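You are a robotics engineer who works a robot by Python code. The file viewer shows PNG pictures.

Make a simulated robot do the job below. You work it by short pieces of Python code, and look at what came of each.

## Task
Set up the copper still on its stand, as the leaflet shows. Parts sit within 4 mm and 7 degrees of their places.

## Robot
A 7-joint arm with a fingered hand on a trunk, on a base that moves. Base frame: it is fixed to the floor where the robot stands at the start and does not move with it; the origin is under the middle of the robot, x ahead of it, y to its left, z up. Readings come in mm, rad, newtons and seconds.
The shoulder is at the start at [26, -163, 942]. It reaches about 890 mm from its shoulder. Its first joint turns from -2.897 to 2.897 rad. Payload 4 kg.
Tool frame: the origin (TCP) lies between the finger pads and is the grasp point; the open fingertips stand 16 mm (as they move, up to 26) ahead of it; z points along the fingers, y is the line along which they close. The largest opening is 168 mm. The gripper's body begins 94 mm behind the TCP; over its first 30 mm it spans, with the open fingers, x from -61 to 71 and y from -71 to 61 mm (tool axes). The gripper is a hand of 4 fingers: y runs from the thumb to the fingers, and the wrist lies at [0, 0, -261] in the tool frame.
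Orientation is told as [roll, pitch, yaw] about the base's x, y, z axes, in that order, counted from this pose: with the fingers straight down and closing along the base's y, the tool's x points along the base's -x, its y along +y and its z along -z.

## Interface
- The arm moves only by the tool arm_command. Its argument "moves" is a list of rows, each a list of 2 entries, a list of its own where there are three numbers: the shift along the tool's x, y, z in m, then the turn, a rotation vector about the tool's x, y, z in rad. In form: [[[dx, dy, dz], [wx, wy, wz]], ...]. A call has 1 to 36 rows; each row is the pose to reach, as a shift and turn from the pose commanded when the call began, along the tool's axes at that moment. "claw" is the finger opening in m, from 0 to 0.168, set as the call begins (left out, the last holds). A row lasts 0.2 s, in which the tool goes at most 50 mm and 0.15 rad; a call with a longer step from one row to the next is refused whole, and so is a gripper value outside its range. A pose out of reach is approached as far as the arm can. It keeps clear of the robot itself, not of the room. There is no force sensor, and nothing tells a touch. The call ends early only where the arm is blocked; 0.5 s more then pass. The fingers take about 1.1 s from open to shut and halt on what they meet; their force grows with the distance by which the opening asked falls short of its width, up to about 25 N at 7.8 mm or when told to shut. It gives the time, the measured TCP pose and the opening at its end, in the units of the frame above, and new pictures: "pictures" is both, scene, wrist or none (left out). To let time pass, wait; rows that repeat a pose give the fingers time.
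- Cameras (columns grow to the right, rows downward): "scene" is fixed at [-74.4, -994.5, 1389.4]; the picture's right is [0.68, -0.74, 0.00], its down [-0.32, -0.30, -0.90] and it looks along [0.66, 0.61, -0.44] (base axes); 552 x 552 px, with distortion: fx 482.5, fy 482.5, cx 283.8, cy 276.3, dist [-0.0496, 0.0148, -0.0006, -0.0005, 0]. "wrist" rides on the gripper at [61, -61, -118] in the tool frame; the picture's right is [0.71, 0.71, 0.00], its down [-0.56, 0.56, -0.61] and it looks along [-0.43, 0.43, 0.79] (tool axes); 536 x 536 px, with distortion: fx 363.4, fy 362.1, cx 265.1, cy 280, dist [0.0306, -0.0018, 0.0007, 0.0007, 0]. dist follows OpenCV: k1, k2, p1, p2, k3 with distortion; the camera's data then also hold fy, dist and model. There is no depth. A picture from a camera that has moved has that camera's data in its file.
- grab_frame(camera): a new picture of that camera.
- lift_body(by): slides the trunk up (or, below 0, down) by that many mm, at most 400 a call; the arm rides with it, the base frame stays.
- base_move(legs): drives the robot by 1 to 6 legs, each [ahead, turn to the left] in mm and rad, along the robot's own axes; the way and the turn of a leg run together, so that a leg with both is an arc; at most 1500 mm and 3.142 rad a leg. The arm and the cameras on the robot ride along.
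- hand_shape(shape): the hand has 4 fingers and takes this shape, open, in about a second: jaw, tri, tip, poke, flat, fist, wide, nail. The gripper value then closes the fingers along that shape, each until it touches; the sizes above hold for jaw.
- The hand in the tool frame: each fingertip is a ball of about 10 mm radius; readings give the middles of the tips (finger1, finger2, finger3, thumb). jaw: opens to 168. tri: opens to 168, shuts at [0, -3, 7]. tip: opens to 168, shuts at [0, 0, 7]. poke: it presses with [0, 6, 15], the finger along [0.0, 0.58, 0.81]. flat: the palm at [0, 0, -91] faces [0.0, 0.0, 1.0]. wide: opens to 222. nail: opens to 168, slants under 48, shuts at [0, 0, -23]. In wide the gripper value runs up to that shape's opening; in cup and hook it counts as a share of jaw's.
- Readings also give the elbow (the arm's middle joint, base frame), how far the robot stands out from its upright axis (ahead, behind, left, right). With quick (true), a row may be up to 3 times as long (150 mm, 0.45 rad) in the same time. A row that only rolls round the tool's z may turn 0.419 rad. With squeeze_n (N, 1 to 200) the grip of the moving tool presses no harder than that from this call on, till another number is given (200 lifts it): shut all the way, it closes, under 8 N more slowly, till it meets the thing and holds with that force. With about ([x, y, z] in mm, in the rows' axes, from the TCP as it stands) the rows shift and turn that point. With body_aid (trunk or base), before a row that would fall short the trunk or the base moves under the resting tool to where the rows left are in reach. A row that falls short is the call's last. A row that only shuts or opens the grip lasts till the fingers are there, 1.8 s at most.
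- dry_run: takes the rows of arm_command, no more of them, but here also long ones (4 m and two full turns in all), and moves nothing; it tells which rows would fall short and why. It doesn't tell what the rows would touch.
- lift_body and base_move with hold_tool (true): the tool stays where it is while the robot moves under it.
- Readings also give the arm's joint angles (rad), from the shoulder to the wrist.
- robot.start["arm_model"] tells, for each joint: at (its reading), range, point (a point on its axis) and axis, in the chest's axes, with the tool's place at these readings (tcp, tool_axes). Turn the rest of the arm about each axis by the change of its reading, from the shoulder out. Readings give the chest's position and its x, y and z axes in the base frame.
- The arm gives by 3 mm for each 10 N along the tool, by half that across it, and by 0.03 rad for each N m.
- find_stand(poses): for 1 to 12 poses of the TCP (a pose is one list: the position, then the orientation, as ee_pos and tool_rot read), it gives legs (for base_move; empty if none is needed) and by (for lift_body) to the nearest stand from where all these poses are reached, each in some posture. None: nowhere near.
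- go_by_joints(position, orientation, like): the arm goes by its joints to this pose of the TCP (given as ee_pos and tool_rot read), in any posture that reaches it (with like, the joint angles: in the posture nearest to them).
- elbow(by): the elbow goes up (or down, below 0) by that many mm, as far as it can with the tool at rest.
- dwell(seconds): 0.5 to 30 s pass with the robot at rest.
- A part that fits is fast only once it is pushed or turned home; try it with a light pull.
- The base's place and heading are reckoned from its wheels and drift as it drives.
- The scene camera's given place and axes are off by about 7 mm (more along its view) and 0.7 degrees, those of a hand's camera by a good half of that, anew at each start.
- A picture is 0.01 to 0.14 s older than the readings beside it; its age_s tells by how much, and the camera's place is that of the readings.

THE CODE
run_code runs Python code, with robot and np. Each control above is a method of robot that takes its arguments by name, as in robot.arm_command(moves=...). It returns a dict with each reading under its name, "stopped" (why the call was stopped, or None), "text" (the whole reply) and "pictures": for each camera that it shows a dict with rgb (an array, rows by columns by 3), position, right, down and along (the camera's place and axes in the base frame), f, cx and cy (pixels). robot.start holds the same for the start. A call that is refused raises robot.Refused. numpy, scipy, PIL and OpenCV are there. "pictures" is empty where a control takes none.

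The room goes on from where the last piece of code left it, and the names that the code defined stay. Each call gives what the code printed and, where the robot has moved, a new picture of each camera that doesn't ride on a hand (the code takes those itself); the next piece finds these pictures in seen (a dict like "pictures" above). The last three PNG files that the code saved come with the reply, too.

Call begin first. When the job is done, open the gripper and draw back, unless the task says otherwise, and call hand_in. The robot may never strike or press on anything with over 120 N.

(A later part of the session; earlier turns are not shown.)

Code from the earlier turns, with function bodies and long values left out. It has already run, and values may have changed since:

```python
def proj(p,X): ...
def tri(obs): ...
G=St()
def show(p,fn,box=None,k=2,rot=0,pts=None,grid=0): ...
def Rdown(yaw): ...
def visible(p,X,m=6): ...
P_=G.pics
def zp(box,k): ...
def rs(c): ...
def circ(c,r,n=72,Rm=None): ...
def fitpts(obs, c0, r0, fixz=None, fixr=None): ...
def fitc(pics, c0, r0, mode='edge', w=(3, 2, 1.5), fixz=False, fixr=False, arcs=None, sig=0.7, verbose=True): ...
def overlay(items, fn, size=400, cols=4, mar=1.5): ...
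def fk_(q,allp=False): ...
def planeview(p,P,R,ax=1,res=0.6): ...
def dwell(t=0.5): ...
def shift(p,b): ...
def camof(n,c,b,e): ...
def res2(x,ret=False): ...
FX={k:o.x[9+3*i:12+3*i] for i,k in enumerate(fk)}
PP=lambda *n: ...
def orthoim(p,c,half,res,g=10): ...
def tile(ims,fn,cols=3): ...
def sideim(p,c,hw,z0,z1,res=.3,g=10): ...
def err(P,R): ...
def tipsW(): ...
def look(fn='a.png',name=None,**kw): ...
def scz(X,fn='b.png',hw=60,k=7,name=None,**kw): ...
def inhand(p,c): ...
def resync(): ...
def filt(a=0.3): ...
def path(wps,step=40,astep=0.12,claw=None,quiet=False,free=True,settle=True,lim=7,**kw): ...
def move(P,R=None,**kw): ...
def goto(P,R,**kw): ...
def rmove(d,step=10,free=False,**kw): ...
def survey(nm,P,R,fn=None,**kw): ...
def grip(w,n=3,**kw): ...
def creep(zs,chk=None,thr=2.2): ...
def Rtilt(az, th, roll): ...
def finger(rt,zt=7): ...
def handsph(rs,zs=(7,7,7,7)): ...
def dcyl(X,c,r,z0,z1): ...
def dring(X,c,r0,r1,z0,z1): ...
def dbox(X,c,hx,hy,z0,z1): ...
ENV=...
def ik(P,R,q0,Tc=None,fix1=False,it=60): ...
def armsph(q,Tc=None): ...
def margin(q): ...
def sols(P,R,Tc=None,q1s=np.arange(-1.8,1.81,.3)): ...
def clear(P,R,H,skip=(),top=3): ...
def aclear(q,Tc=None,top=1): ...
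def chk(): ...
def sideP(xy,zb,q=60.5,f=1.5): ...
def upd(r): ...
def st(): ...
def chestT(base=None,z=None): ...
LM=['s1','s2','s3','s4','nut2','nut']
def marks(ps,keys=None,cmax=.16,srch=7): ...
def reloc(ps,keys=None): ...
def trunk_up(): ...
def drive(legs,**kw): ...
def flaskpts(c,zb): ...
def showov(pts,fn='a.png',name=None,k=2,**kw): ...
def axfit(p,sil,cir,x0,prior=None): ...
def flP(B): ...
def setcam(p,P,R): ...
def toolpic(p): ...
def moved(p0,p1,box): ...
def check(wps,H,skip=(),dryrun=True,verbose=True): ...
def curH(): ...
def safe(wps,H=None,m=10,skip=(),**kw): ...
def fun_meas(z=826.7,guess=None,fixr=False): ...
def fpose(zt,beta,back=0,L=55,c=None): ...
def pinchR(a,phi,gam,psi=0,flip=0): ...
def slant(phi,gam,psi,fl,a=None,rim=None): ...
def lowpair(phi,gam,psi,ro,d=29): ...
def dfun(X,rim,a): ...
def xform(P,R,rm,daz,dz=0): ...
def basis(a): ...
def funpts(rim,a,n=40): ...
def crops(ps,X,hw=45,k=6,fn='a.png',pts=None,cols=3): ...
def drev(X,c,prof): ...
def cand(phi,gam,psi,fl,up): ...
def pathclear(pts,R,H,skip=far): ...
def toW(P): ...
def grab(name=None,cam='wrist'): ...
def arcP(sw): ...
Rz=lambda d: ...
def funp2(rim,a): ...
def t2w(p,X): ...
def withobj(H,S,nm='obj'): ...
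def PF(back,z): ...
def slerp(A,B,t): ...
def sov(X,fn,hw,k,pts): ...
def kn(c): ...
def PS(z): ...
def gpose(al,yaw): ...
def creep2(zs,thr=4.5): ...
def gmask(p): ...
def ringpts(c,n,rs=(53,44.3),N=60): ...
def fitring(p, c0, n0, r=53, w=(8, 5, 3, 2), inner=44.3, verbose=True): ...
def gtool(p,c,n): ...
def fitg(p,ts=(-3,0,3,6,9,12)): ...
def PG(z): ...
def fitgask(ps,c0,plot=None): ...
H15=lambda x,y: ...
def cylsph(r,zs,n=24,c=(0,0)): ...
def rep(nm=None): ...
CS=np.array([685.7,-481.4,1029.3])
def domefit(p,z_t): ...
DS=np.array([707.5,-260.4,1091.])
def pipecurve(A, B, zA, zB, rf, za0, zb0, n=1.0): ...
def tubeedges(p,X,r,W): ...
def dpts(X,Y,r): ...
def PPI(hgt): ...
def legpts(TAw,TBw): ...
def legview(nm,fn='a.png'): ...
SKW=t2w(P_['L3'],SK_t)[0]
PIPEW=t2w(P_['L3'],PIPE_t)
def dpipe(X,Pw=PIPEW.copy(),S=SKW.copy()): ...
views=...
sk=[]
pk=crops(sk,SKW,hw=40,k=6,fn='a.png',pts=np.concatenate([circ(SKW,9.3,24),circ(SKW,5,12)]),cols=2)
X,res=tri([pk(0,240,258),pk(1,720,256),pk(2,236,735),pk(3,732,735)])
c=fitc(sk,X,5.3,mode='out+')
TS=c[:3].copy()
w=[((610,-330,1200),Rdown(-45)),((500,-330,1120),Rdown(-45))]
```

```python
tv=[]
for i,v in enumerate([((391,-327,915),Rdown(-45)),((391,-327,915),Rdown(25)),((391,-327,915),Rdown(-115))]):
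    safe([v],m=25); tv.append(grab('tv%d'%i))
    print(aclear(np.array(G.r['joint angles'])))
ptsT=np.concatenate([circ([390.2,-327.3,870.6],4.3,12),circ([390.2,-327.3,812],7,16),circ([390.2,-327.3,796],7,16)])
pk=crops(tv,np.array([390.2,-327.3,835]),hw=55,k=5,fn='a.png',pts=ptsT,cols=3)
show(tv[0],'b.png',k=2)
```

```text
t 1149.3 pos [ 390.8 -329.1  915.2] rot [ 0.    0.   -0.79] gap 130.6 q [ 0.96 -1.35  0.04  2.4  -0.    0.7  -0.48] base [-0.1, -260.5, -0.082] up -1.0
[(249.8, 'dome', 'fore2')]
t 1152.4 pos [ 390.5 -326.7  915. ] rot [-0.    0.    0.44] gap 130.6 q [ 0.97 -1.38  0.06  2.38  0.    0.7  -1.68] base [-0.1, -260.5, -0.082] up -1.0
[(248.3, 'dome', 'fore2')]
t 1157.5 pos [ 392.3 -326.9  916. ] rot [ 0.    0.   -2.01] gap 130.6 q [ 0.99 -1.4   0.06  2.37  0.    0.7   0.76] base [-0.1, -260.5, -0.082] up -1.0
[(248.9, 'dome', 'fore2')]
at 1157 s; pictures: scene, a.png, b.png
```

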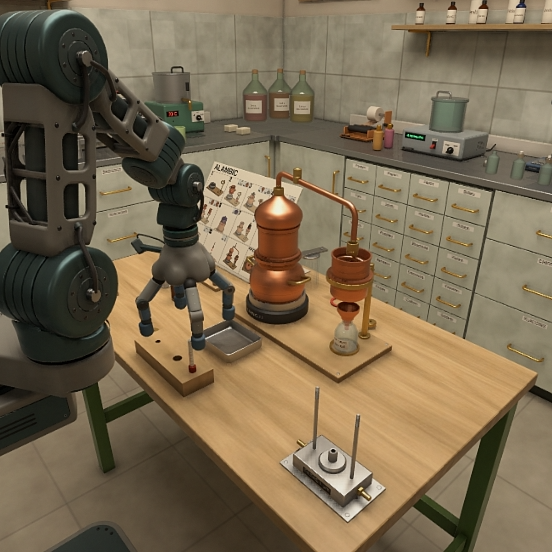

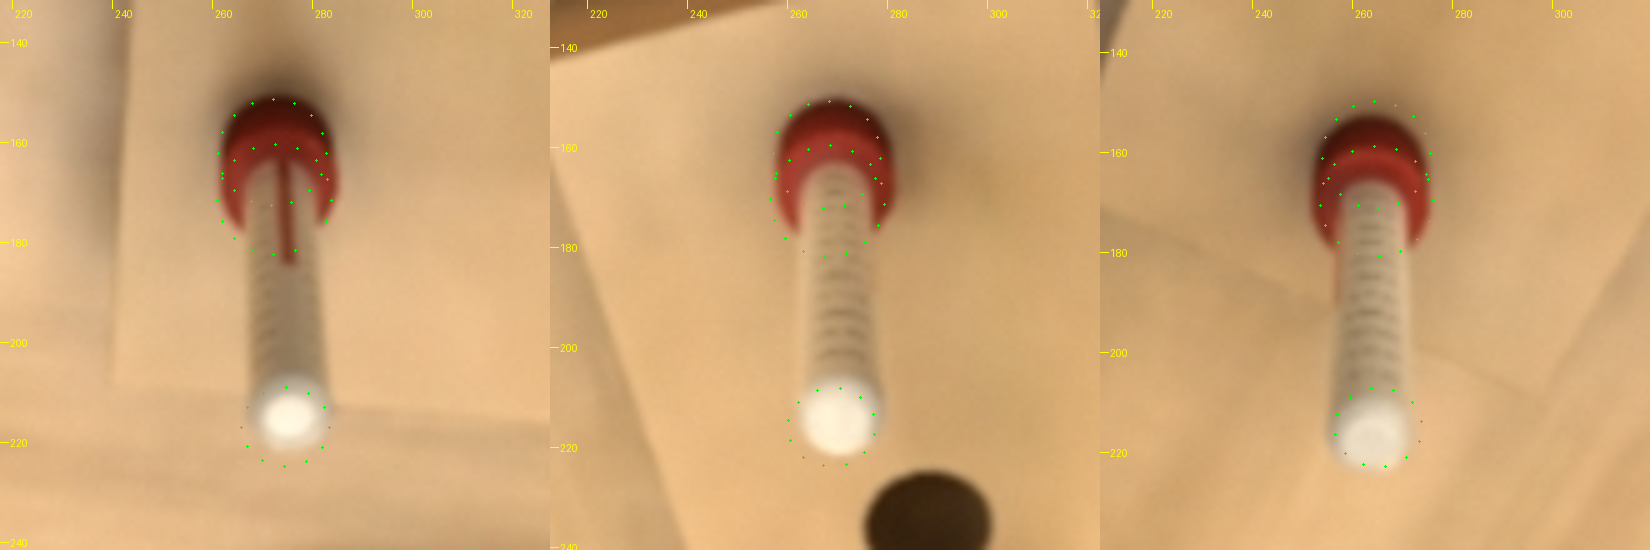

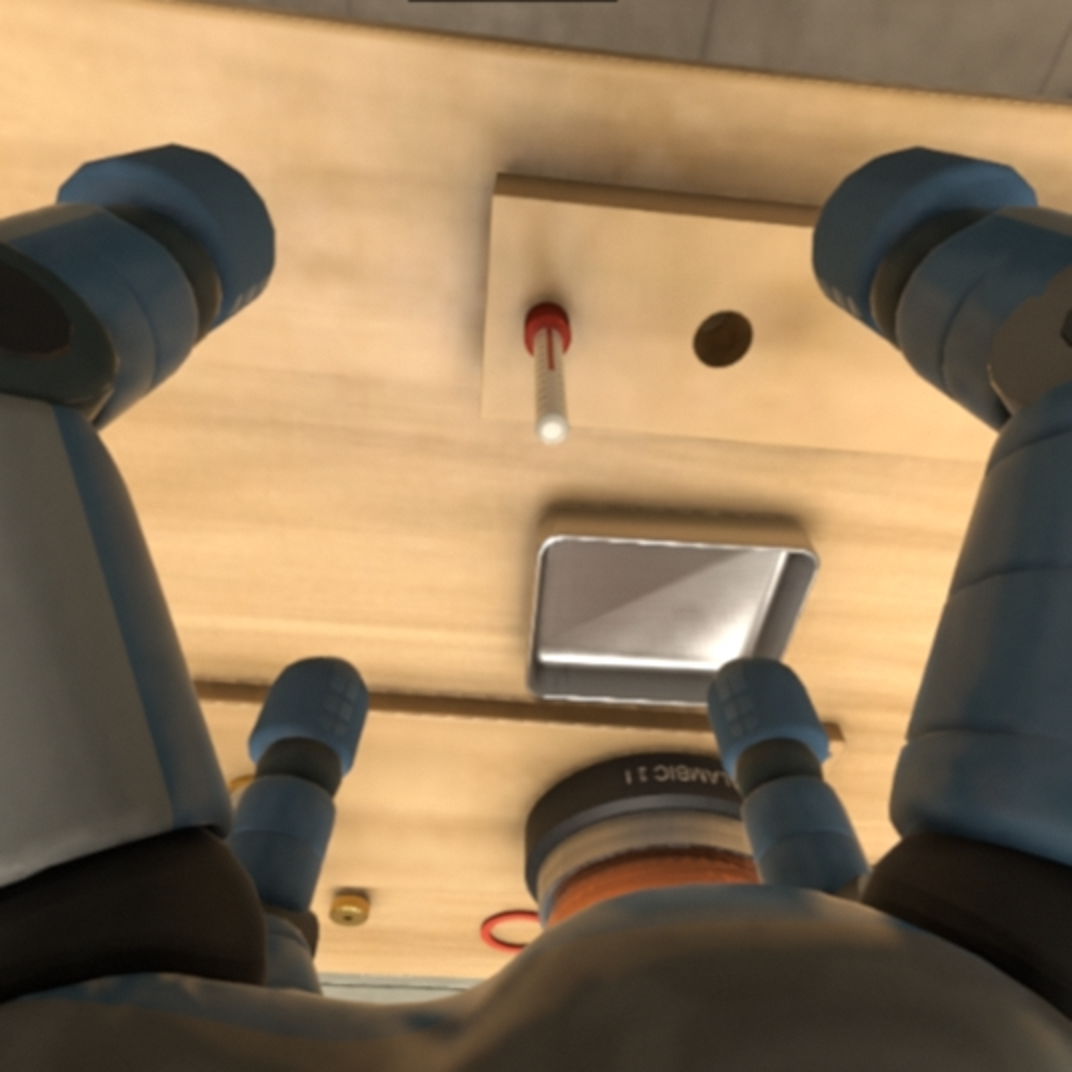

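```python
Xt,res=tri([pk(0,292,415),pk(1,841,417),pk(2,1371,436)]); print(Xt,res)
Xb,res=tri([pk(0,281,183),pk(1,838,186),pk(2,1371,203)]); print(Xb,res)
print(list(P_.keys()))
```

```text
[ 389.19 -327.62  870.67] [1.01 0.51 0.84]
[ 389.01 -327.57  810.18] [1.1  0.7  0.98]
['a1', 'a2', 'a3', 'a4', 'a5', 'a6', 'b1', 'b2', 'b3', 'b4', 'b5', 'b6', 'b9', 'c0', 'c1', 'c2', 'c3', 'c4', 'c5', 'c6', 'c7', 'c8', 'd0', 'd1', 'e0', 'f0', 'f1', 'f2', 'f3', 'f4', 'f5', 'f6', 'f7', 'f8', 'f9', 'f10', 'g0', 'g1', 'g2', 'g3', 'g4', 'h0', 'h1', 'h2', 'i0', 'i1', 'i2', 'j0', 'j1', 'j2', 'k0', 'k1', 'k2', 'k3', 'm0', 'n0', 'n1', 'n2', 'o0', 'o1', 'o2', 'q0', 'q1', 'q2', 'q3', 'q4', 'r0', 'r1', 'r2', 's0', 's1', 's2', 's3', 'g5', 'g6', 'g7', 'h3', 'sc', 'h4', 'h5', 'h6', 'm1', 's4', 's5', 's6', 's7', 's8', 's9', 's10', 't0', 't1', 'u0', 'u1', 'u2', 'u3', 'u4', 'u5', 'u6', 'u7', 'u8', 'u9', 'v0', 'v1', 'v2', 'v3', 'v4', 'v5', 'v6', 'v7', 'v8', 'v9', 'w0', 'w1', 'w2', 'w3', 'w4', 'w5', 'w6', 'x0', 'x1', 'x2', 'y0', 'y1', 'b0', 'b7', 'b8', 'd2', 'd3', 'e1', 'e2', 'e3', 'e4', 'e5', 'e6', 'e7', 'd4', 'd5', 'f11', 'd6', 'd7', 'o3', 'o4', 'o5', 'o6', 'o7', 'o8', 'p0', 'p1', 'p2', 'n3', 'n4', 'n5', 'n6', 'n7', 'n8', 'n9', 'n10', 'L0', 'L1', 'L2', 'L3', 'L4', 'R36', 'S36', 'R44', 'S44', 'R54', 'S54', 'Q1', 'Q2', 'sk0', 'sk1', 'sk2', 'sk3', 'tv0', 'tv1', 'tv2']
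at 1157 s; pictures: none, as the robot has not moved
```

```python
Lc=np.array([830,70,900.])
c=[(round(np.linalg.norm(p['position']-Lc)),k) for k,p in P_.items() if visible(p,Lc,0)]
c.sort(); print(c[:20])
tile([show(P_[k],'/tmp/t.jpg',k=1) for _,k in c[:9]],'a.png',3)
```

```text
[(248, 'a3'), (254, 'a5'), (254, 'n4'), (254, 'n5'), (254, 'n6'), (255, 'a6'), (255, 'n7'), (261, 'n8'), (263, 'a4'), (272, 'n3'), (322, 'n1'), (325, 'n2'), (347, 'n0'), (388, 'i2'), (391, 'd4'), (406, 'a2'), (585, 'p2'), (646, 'sk2'), (1459, 'S36'), (1459, 'S44')]
at 1157 s; pictures: a.png
```

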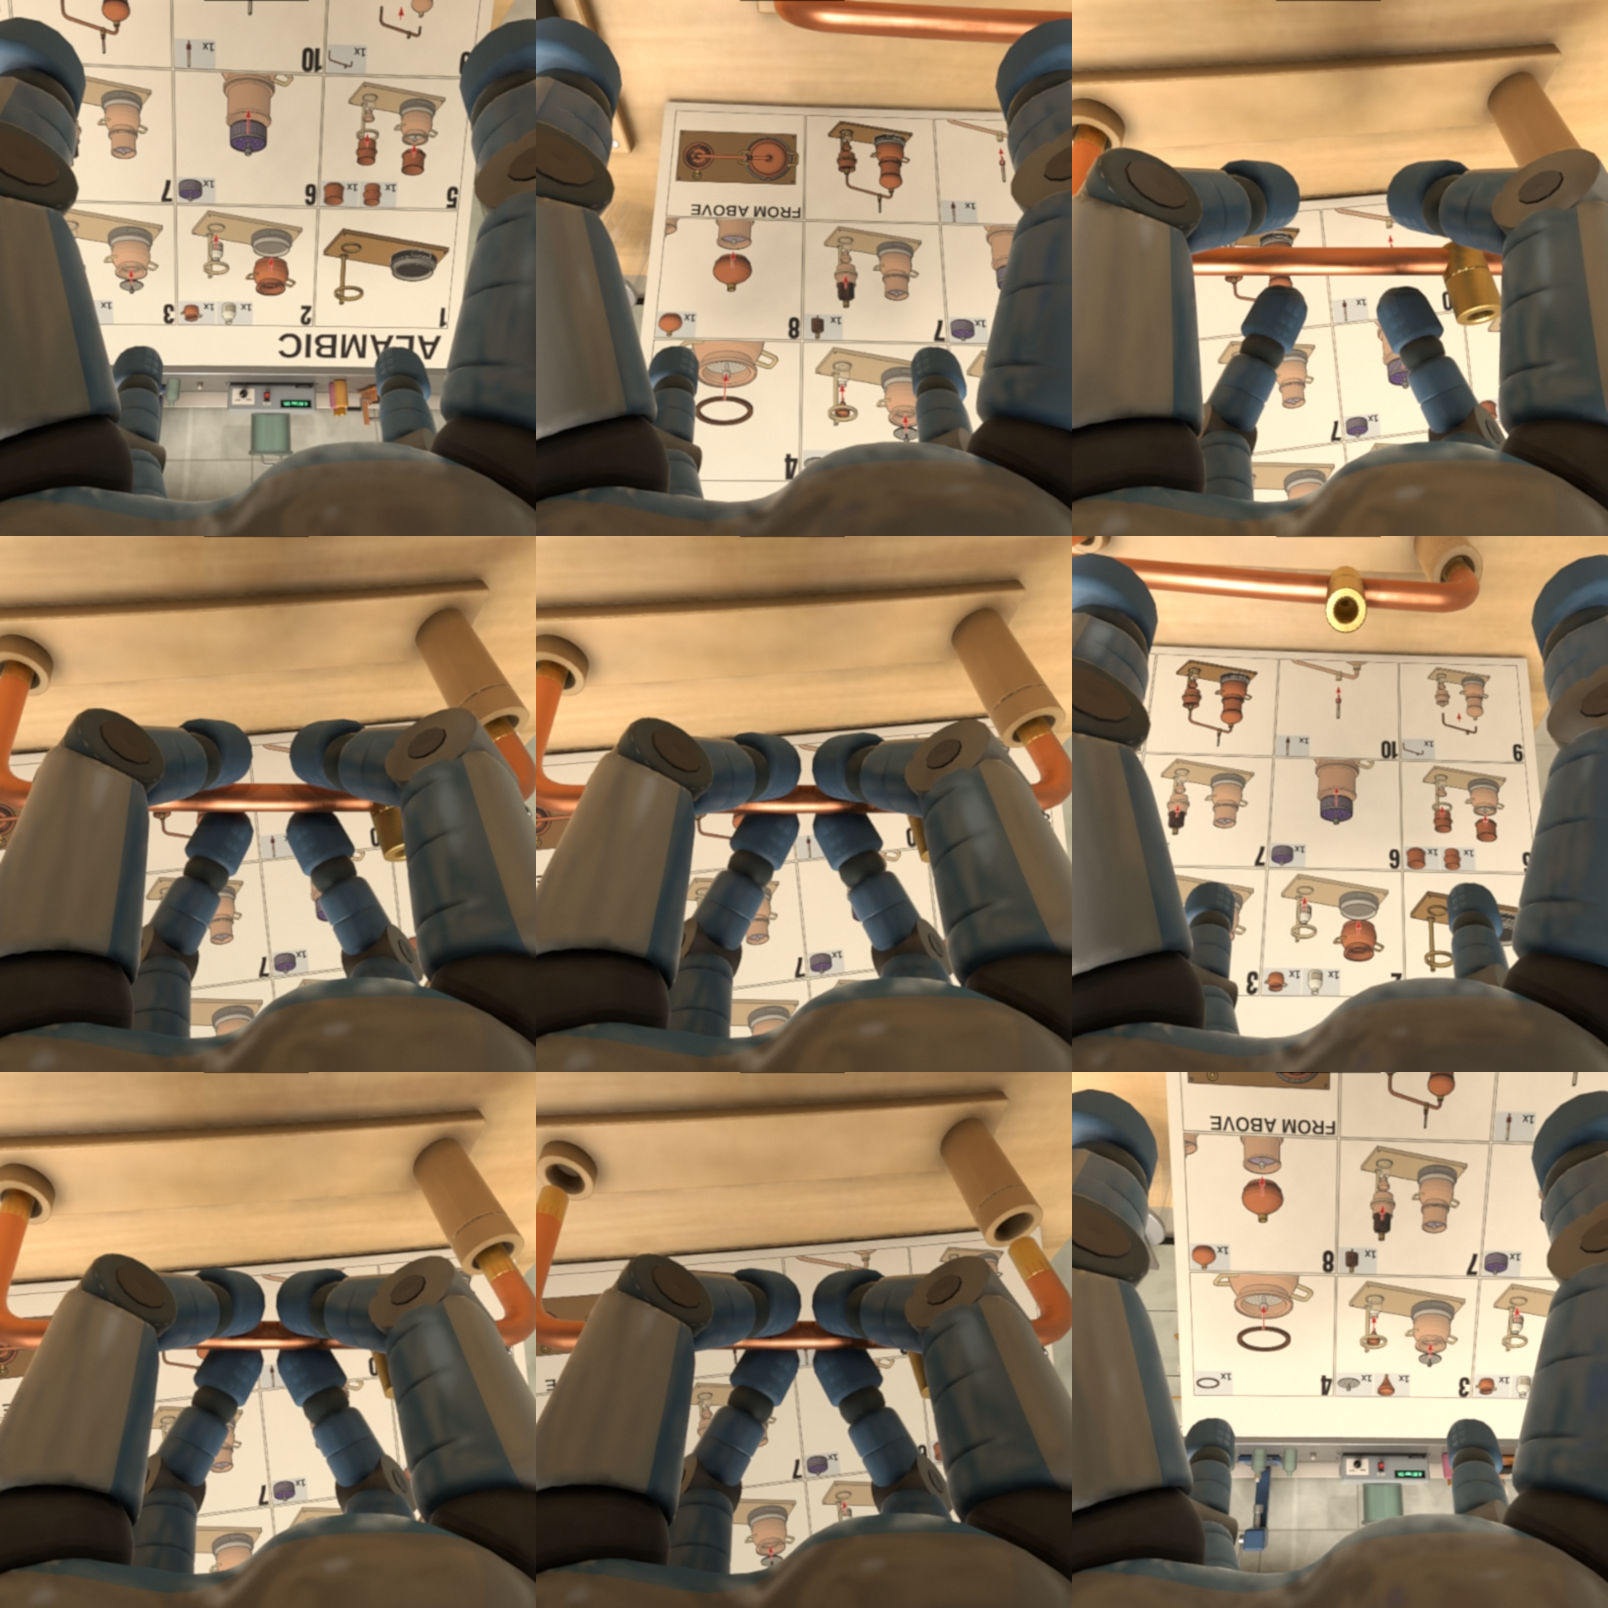

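```python
TH=np.array([389.1,-327.6,870.6])
Rt=Rdown(-45)
safe([((389.1,-327.6,915),Rt)],m=25)
grip(44)
p=grab('tw0'); print('top in hand',inhand(p,TH))
move(np.array([389.1,-327.6,880]),Rt,step=12); p=grab('tw1')
move(np.array([389.1,-327.6,850]),Rt,step=10); p=grab('tw2'); rep()
ptsT=np.concatenate([circ(TH,4.1,12),circ([389.0,-327.6,810],7,16),circ([389.0,-327.6,796],7,16)])
tile([show(P_[k],'/tmp/t.jpg',box=(130,130,400,400),k=3,pts=proj(P_[k],ptsT)) for k in ('tw1','tw2')],'a.png',2)
print('top in hand',inhand(p,TH))
```

```text
t 1160.5 pos [ 389.2 -326.4  917. ] rot [-0.   -0.   -0.78] gap 130.6 q [ 1.   -1.41  0.06  2.37 -0.    0.7  -0.46] base [-0.1, -260.5, -0.082] up -1.0
gap 44.2 [[30.6, -0.3, 6.9], [-0.3, 31.7, 5.3], [-31.2, 0.0, 5.8], [-0.2, -31.0, 7.0]] tcp [390.8, -324.6, 912.3]
top in hand [-0.43 -0.8  44.87]
t 1164.1 pos [ 388.  -326.7  880.1] rot [-0.   -0.   -0.78] gap 44.4 q [ 0.99 -1.4   0.17  2.41 -0.    0.56 -0.46] base [-0.1, -260.5, -0.082] up -1.0
t 1165.9 pos [ 389.8 -326.7  849.9] rot [-0.   -0.   -0.78] gap 44.4 q [ 1.06 -1.47  0.31  2.37  0.    0.46 -0.46] base [-0.1, -260.5, -0.082] up -1.0
P [ 389.3 -327.3  850. ] m [ 389.8 -326.7  849.9] e [ 0.5  0.6 -0.1] a [-0. -0.  1.] tz [6.9 6.3 5.9 7.6] 44.4
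top in hand [  0.64   0.17 -20.25]
at 1166 s; pictures: scene, a.png
```

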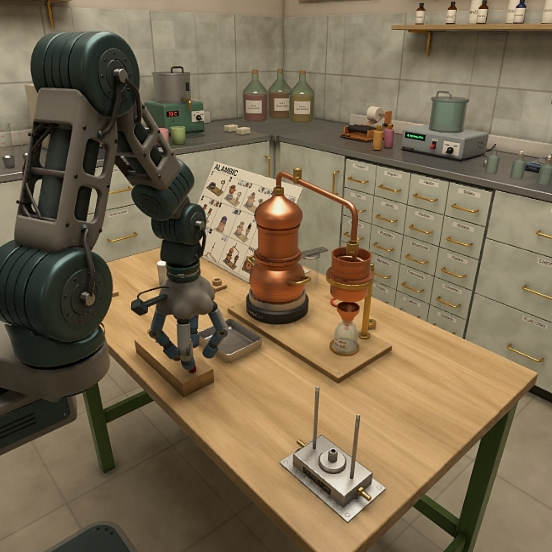

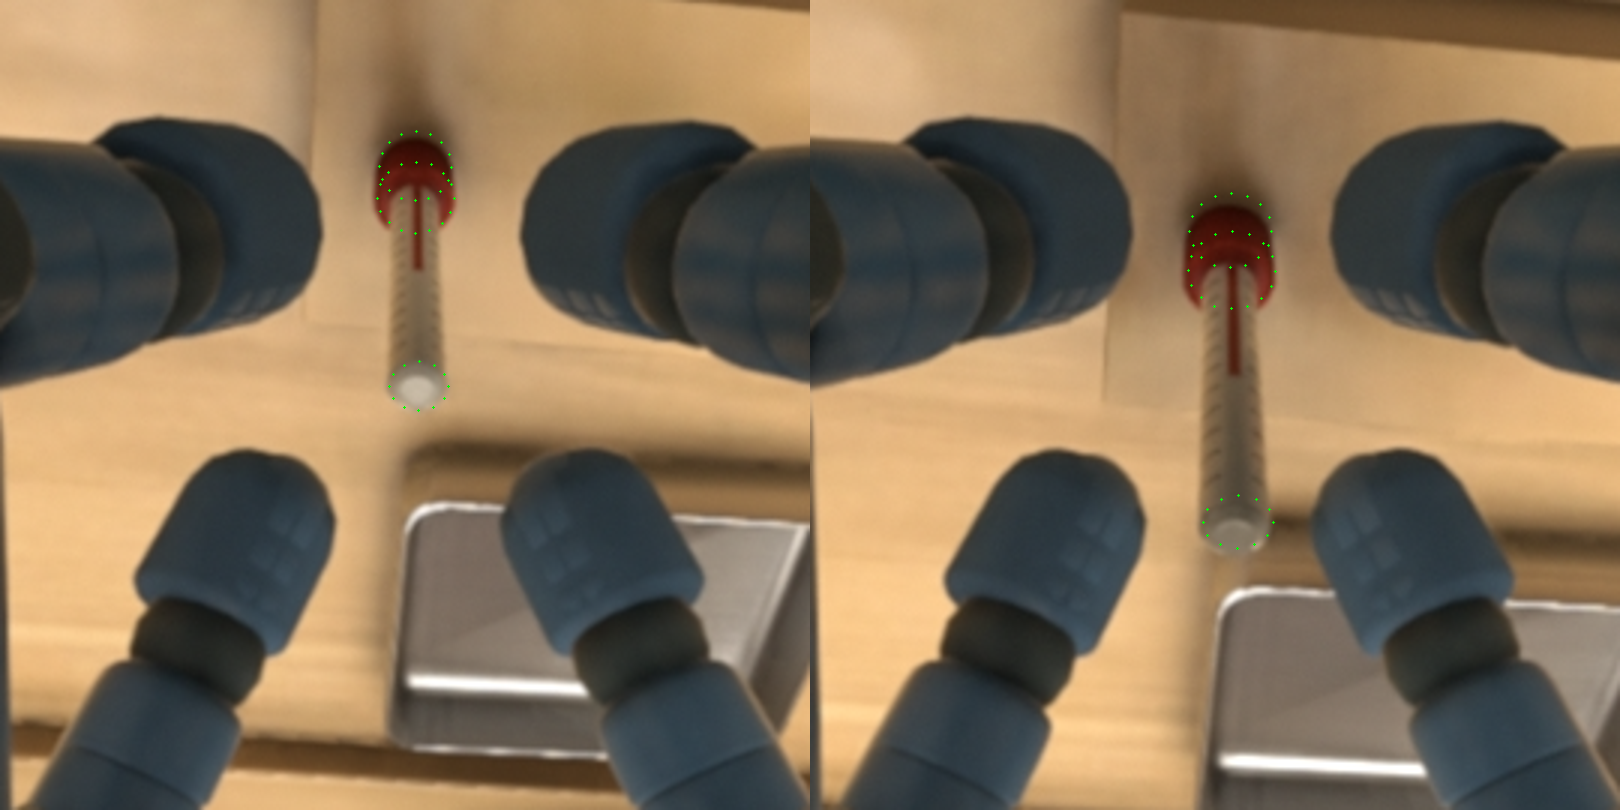

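```python
grip(20,n=2,squeeze_n=10); grip(0,n=4,squeeze_n=10); dwell(); rep()
p=grab('tw3'); show(p,'a.png',box=(130,130,400,400),k=3.5,pts=proj(p,ptsT))
```

```text
gap 21.4 [[18.1, 0.5, 6.1], [-0.4, 17.8, 5.5], [-17.4, -0.5, 6.5], [0.1, -18.7, 6.1]] tcp [391.5, -324.8, 845.2]
gap 5.3 [[11.5, 0.0, 6.5], [-0.3, 11.4, 5.7], [-10.9, -0.1, 6.4], [0.3, -9.8, 6.2]] tcp [391.5, -324.8, 845.1]
P [ 389.3 -327.3  850. ] m [ 389.9 -326.7  849.9] e [ 0.6  0.6 -0.1] a [-0. -0.  1.] tz [6.5 5.7 6.4 6.2] 5.2
at 1169 s; pictures: scene, a.png
```

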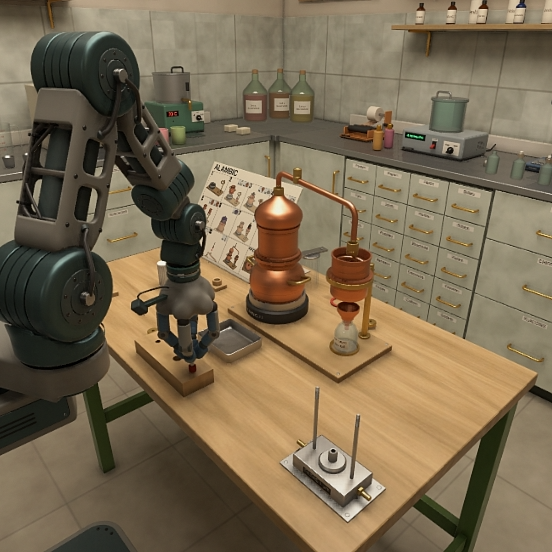

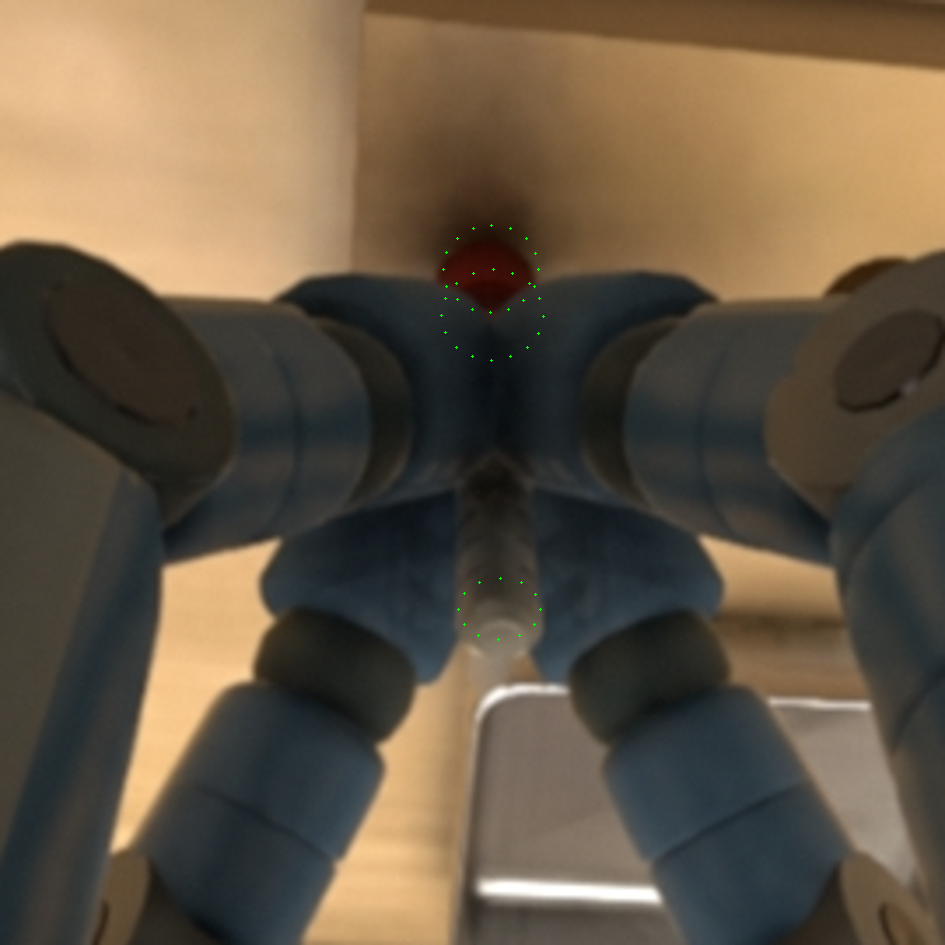

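```python
move(G.P+[0,0,12],Rt,step=4,free=False); rep(); grab('tx0')
move(G.P+[0,0,38],Rt,step=6,free=False); rep(); p=grab('tx1'); s=grab('sx1','scene')
tile([show(P_[k],'/tmp/t.jpg',box=(200,140,340,340),k=4.5,grid=20) for k in ('tx0','tx1')],'a.png',2)
sov(np.array([389,-327,850]),'b.png',35,12)
```

```text
t 1170.7 pos [ 389.8 -327.6  862. ] rot [-0.   -0.   -0.78] gap 5.2 q [ 1.06 -1.47  0.27  2.37 -0.    0.5  -0.46] base [-0.1, -260.5, -0.082] up -1.0
P [ 389.3 -327.3  862. ] m [ 389.8 -327.6  862. ] e [ 0.5 -0.3  0. ] a [-1. -1.  2.] tz [6.5 5.7 6.4 6.2] 5.2
t 1172.9 pos [ 388.7 -328.2  899.3] rot [-0.   -0.   -0.78] gap 4.6 q [ 1.06 -1.47  0.14  2.35 -0.    0.64 -0.46] base [-0.1, -260.5, -0.082] up -1.0
P [ 389.3 -327.3  900. ] m [ 388.7 -328.2  899.3] e [-0.6 -0.9 -0.7] a [-1. -1.  2.] tz [6.5 5.7 6.4 6. ] 4.6
Traceback (most recent call last):
  File "code236", line 4, in <module>
    sov(np.array([389,-327,850]),'b.png',35,12)
    ~~~^^^^^^^^^^^^^^^^^^^^^^^^^^^^^^^^^^^^^^^^
TypeError: sov() missing 1 required positional argument: 'pts'
at 1173 s; pictures: scene, a.png
```

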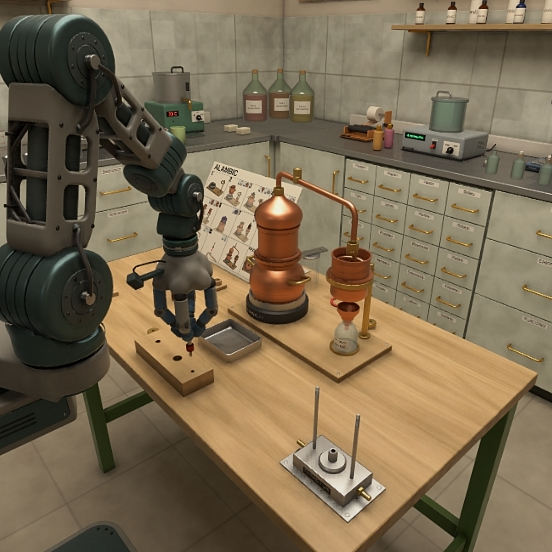

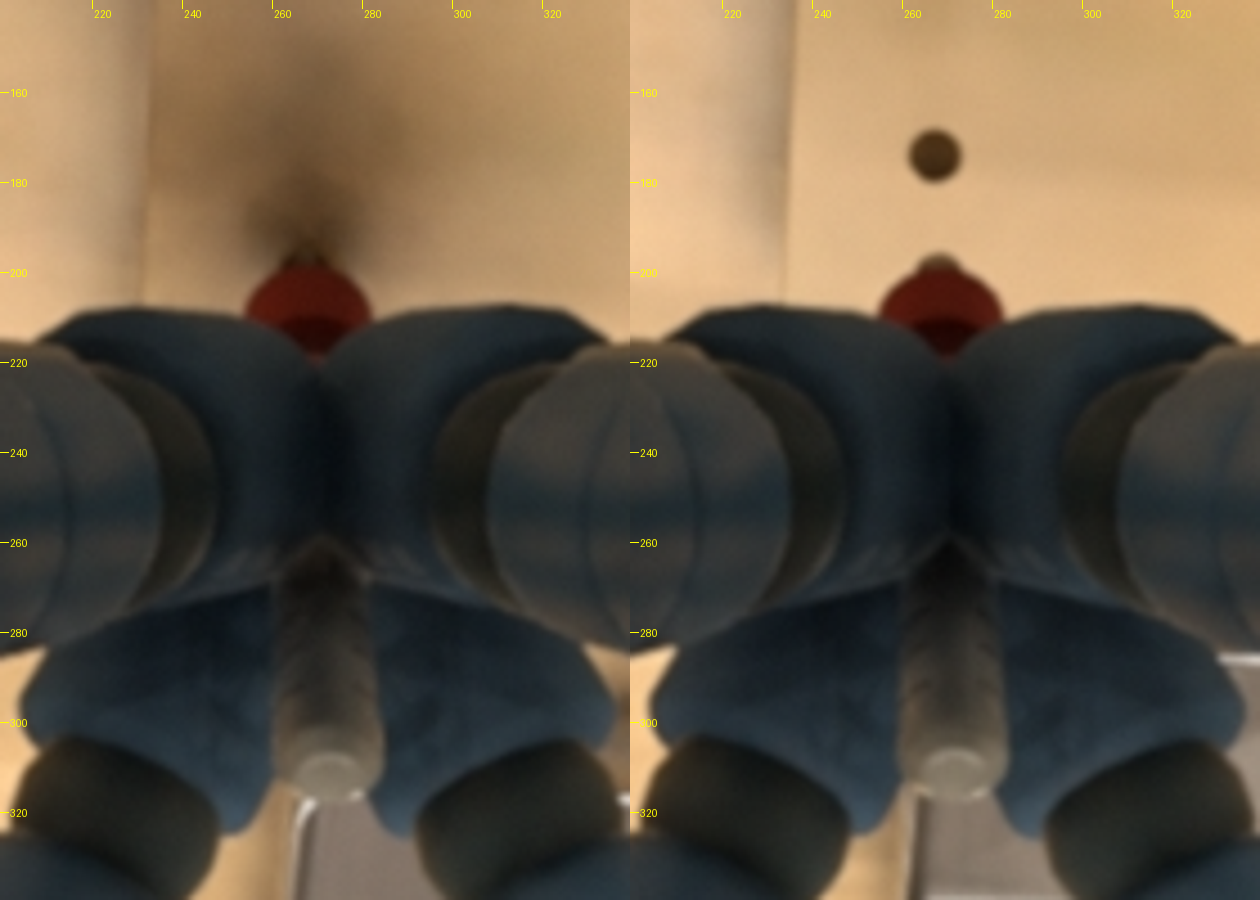

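```python
p=P_['tx1']; s=P_['sx1']
ax=np.array([[0,0,z] for z in range(0,90,10)])
pts=t2w(p,ax)
u,v=proj(s,pts[5])[0].astype(int)
show(s,'a.png',box=(u-20,v-22,u+20,v+18),k=22,grid=5,pts=proj(s,pts))
print(proj(s,pts)); print(proj(p,pts))
c=fitc([p],[389,-327.6,796],4,mode='out+',fixz=True)
```

```text
[[187.62 327.29]
 [188.03 331.79]
 [188.43 336.25]
 [188.84 340.66]
 [189.24 345.03]
 [189.64 349.35]
 [190.03 353.64]
 [190.42 357.88]
 [190.81 362.08]]
[[270.14 270.44]
 [269.87 256.24]
 [269.64 243.44]
 [269.42 231.84]
 [269.23 221.28]
 [269.05 211.62]
 [268.89 202.75]
 [268.74 194.58]
 [268.6  187.02]]
circle [ 390.23 -328.52  796.      3.56] n [90] mad 0.01
at 1173 s; pictures: a.png
```

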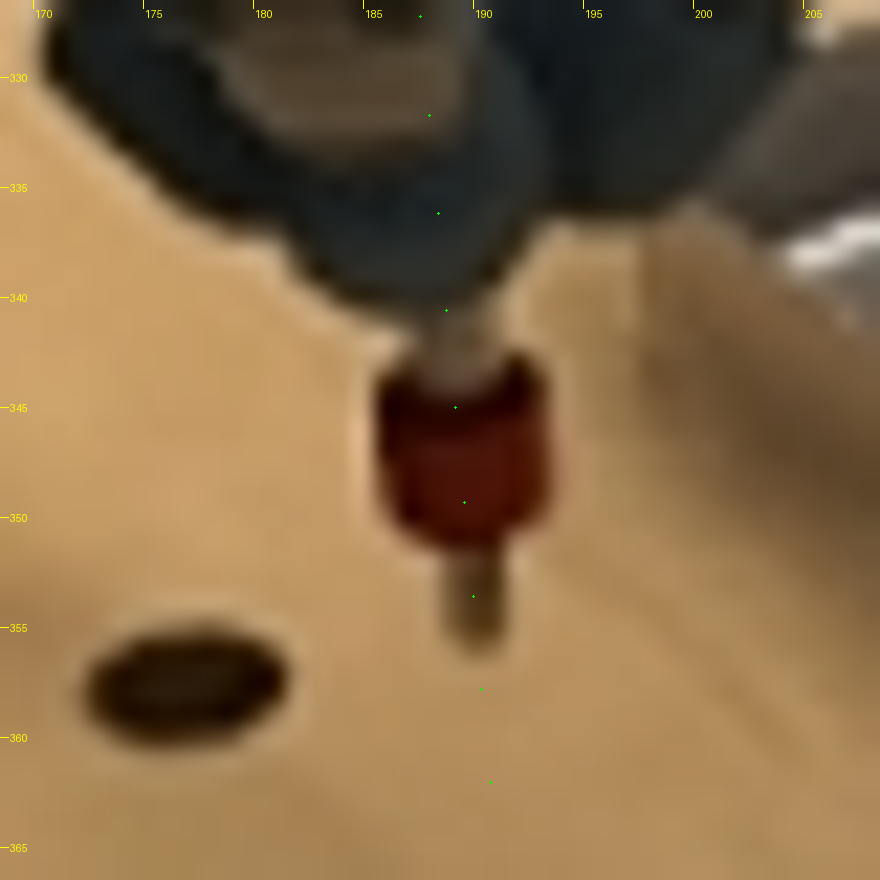

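```python
ENV.pop('thermo',None)
HT=withobj(curH(),np.array([[0,0,z,7.] for z in (30,40,50,60)]))
safe([((395,-327,980),Rt),((450,-319,1150),Rt)],H=HT,m=20,step=30)
p=grab('ty0')
trunk_up()
drive([[130,0]])
p=grab('ty1'); print(G.r['finger_gap'])
Rt2=Rdown(-46)
print(check([((620,-320,1225),Rt2),((TS[0],TS[1],1225),Rt2)],HT))
tile([show(P_[k],'/tmp/t.jpg',box=(200,140,340,340),k=3.5,grid=20) for k in ('tx1','ty0','ty1')],'a.png',3)
```

```text
t 1175.8 pos [ 451.  -319.8 1150.6] rot [-0.   -0.   -0.78] gap 4.9 q [ 0.86 -1.2  -0.07  1.65 -0.02  1.57 -0.51] base [-0.1, -260.5, -0.082] up -1.0
None
t 1177.7 pos [ 583.4 -330.8 1151.7] rot [-0.    0.   -0.78] gap 4.9 q [ 0.86 -1.2  -0.07  1.65 -0.02  1.57 -0.51] base [136.1, -269.3, -0.085] up -2.0
4.9
[ 620 -320 1225] [(66.5, 'pipe2', 'obj'), (113.1, 'dome', 'obj')]
[ 701. -319. 1225.] [(13.3, 'pipe2', 'obj'), (81.1, 'dome', 'obj')]
every row is in reach
13.3
at 1178 s; pictures: scene, a.png
```

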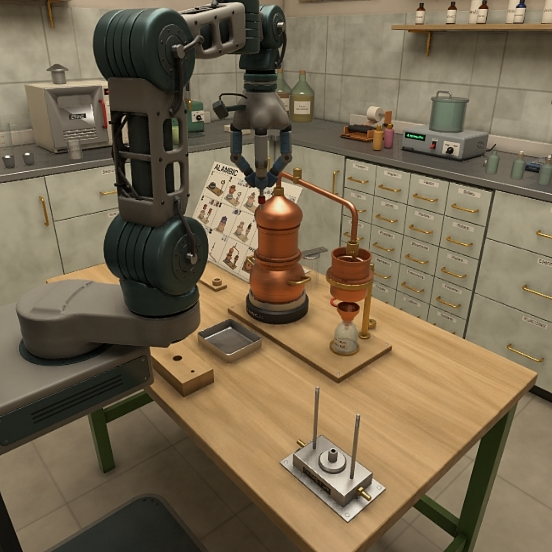

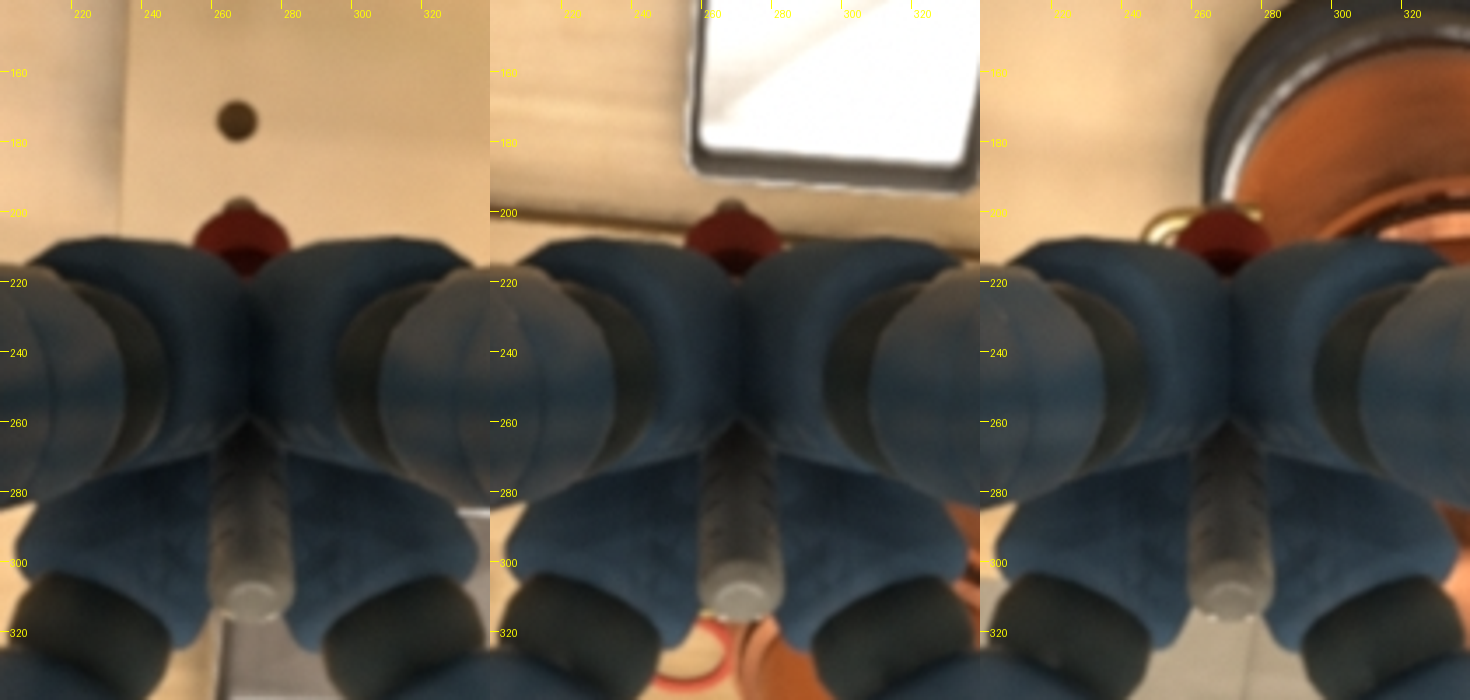

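```python
safe([((610,-322,1232),Rt2),((TS[0],TS[1],1232),Rt2)],H=HT,m=12,step=25)
p=grab('tz0'); s=grab('sz0','scene'); rep()
def thview(p,s,fn='a.png'):
    axp=t2w(p,np.array([[0,0,z] for z in (38,51,65)]))
    pts=np.concatenate([circ(TS,8.6,24),circ(TS,5.2,16),axp])
    u,v=proj(s,TS+[0,0,12])[0].astype(int)
    tile([show(p,'/tmp/t.jpg',box=(233,155,303,225),k=10,grid=10,pts=proj(p,pts)),show(s,'/tmp/t.jpg',box=(u-14,v-14,u+14,v+14),k=25,grid=5,pts=proj(s,pts))],fn,2)
thview(p,s)
```

```text
t 1180.9 pos [ 700.8 -319.1 1232.5] rot [ 0.   0.  -0.8] gap 4.0 q [ 0.5  -0.71  0.35  0.81  0.    1.98 -0.65] base [136.0, -269.3, -0.085] up -2.0
P [ 701.2 -319.  1232.1] m [ 700.8 -319.1 1232.5] e [-0.4 -0.1  0.3] a [ 1. -0.  2.] tz [6.5 5.7 6.4 6. ] 4.0
at 1181 s; pictures: scene, a.png
```

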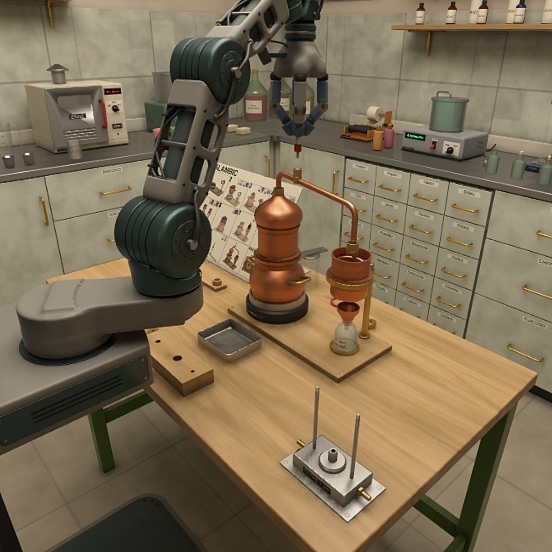

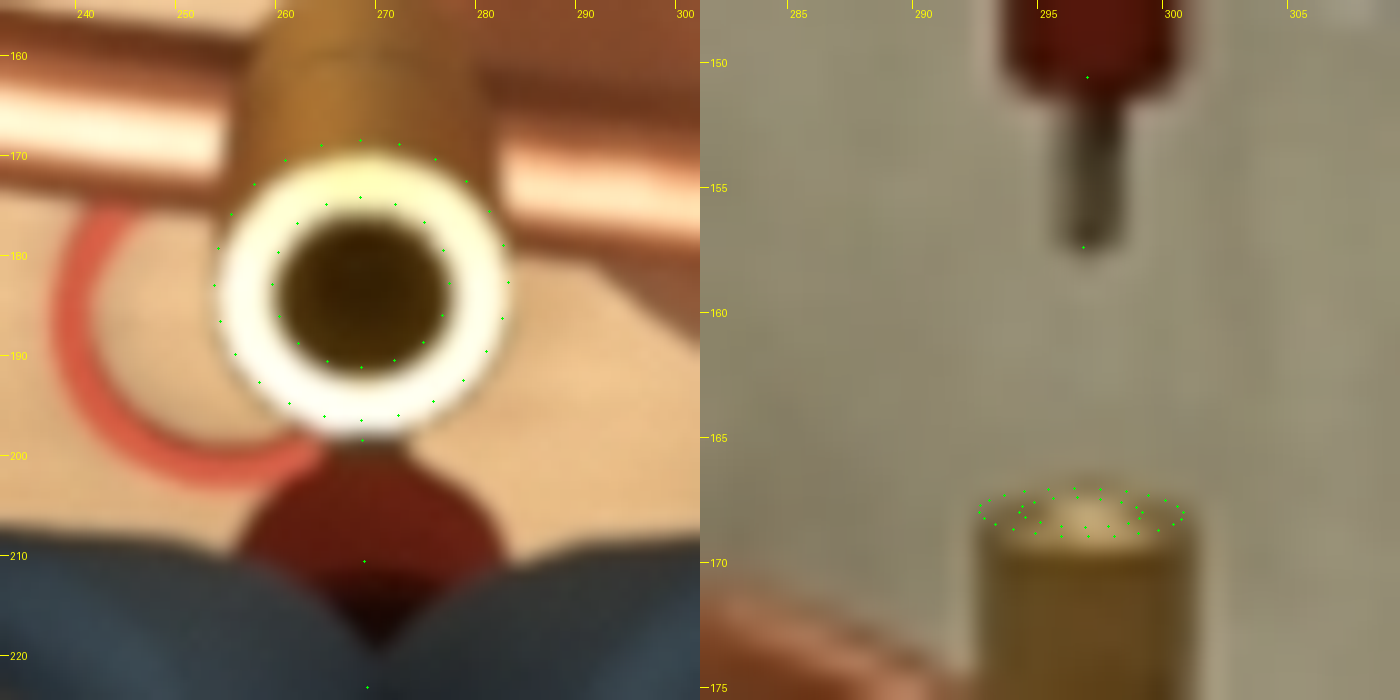

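```python
c=fitc([p],TS,5.1,mode='out+',fixz=True); TS2=c[:3].copy(); TS=TS2
move(np.array([701.4,-319.1,1214.5]),Rt2,step=5)
p=grab('tz1'); s=grab('sz1','scene'); rep(); thview(p,s)
```

```text
circle [ 702.19 -318.85 1145.91    5.08] n [90] mad 0.02
t 1182.7 pos [ 701.8 -318.2 1214.9] rot [ 0.   0.  -0.8] gap 4.0 q [ 0.55 -0.77  0.33  0.91  0.01  1.9  -0.63] base [136.0, -269.3, -0.085] up -2.0
P [ 701.5 -318.8 1214.6] m [ 701.8 -318.2 1214.9] e [0.3 0.7 0.3] a [ 1. -0.  2.] tz [6.5 5.7 6.4 6. ] 4.0
at 1183 s; pictures: scene, a.png
```

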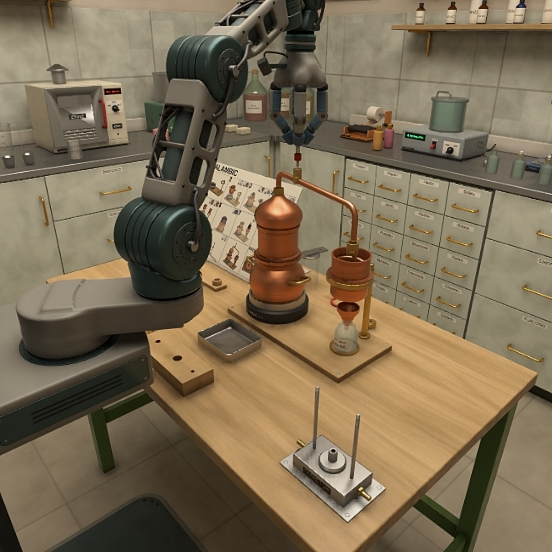

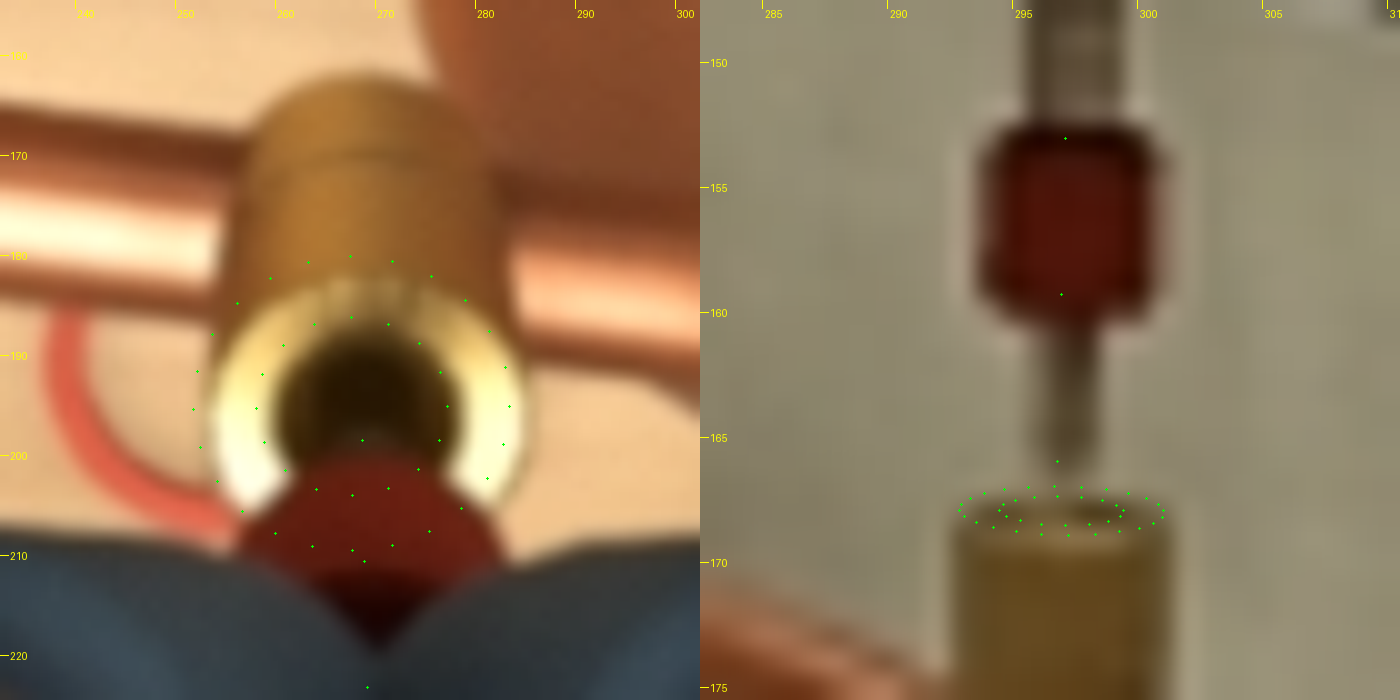

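```python
for z in (1210,1206):
    move(np.array([700.8,-319.0,z]),Rt2,step=2,free=False,quiet=True); e=rep()
p=grab('tz2'); s=grab('sz2','scene'); thview(p,s); show(p,'b.png',box=(200,140,340,340),k=3.5,grid=20)
```

```text
P [ 700.8 -319.  1210. ] m [ 701.  -319.8 1210.8] e [ 0.2 -0.8  0.8] a [ 2. -1.  3.] tz [6.5 5.7 6.4 6. ] 3.8
P [ 700.8 -319.  1206. ] m [ 700.7 -319.2 1206.6] e [-0.1 -0.2  0.6] a [ 4. -2.  3.] tz [6.5 5.7 6.4 6. ] 3.8
at 1186 s; pictures: scene, a.png, b.png
```

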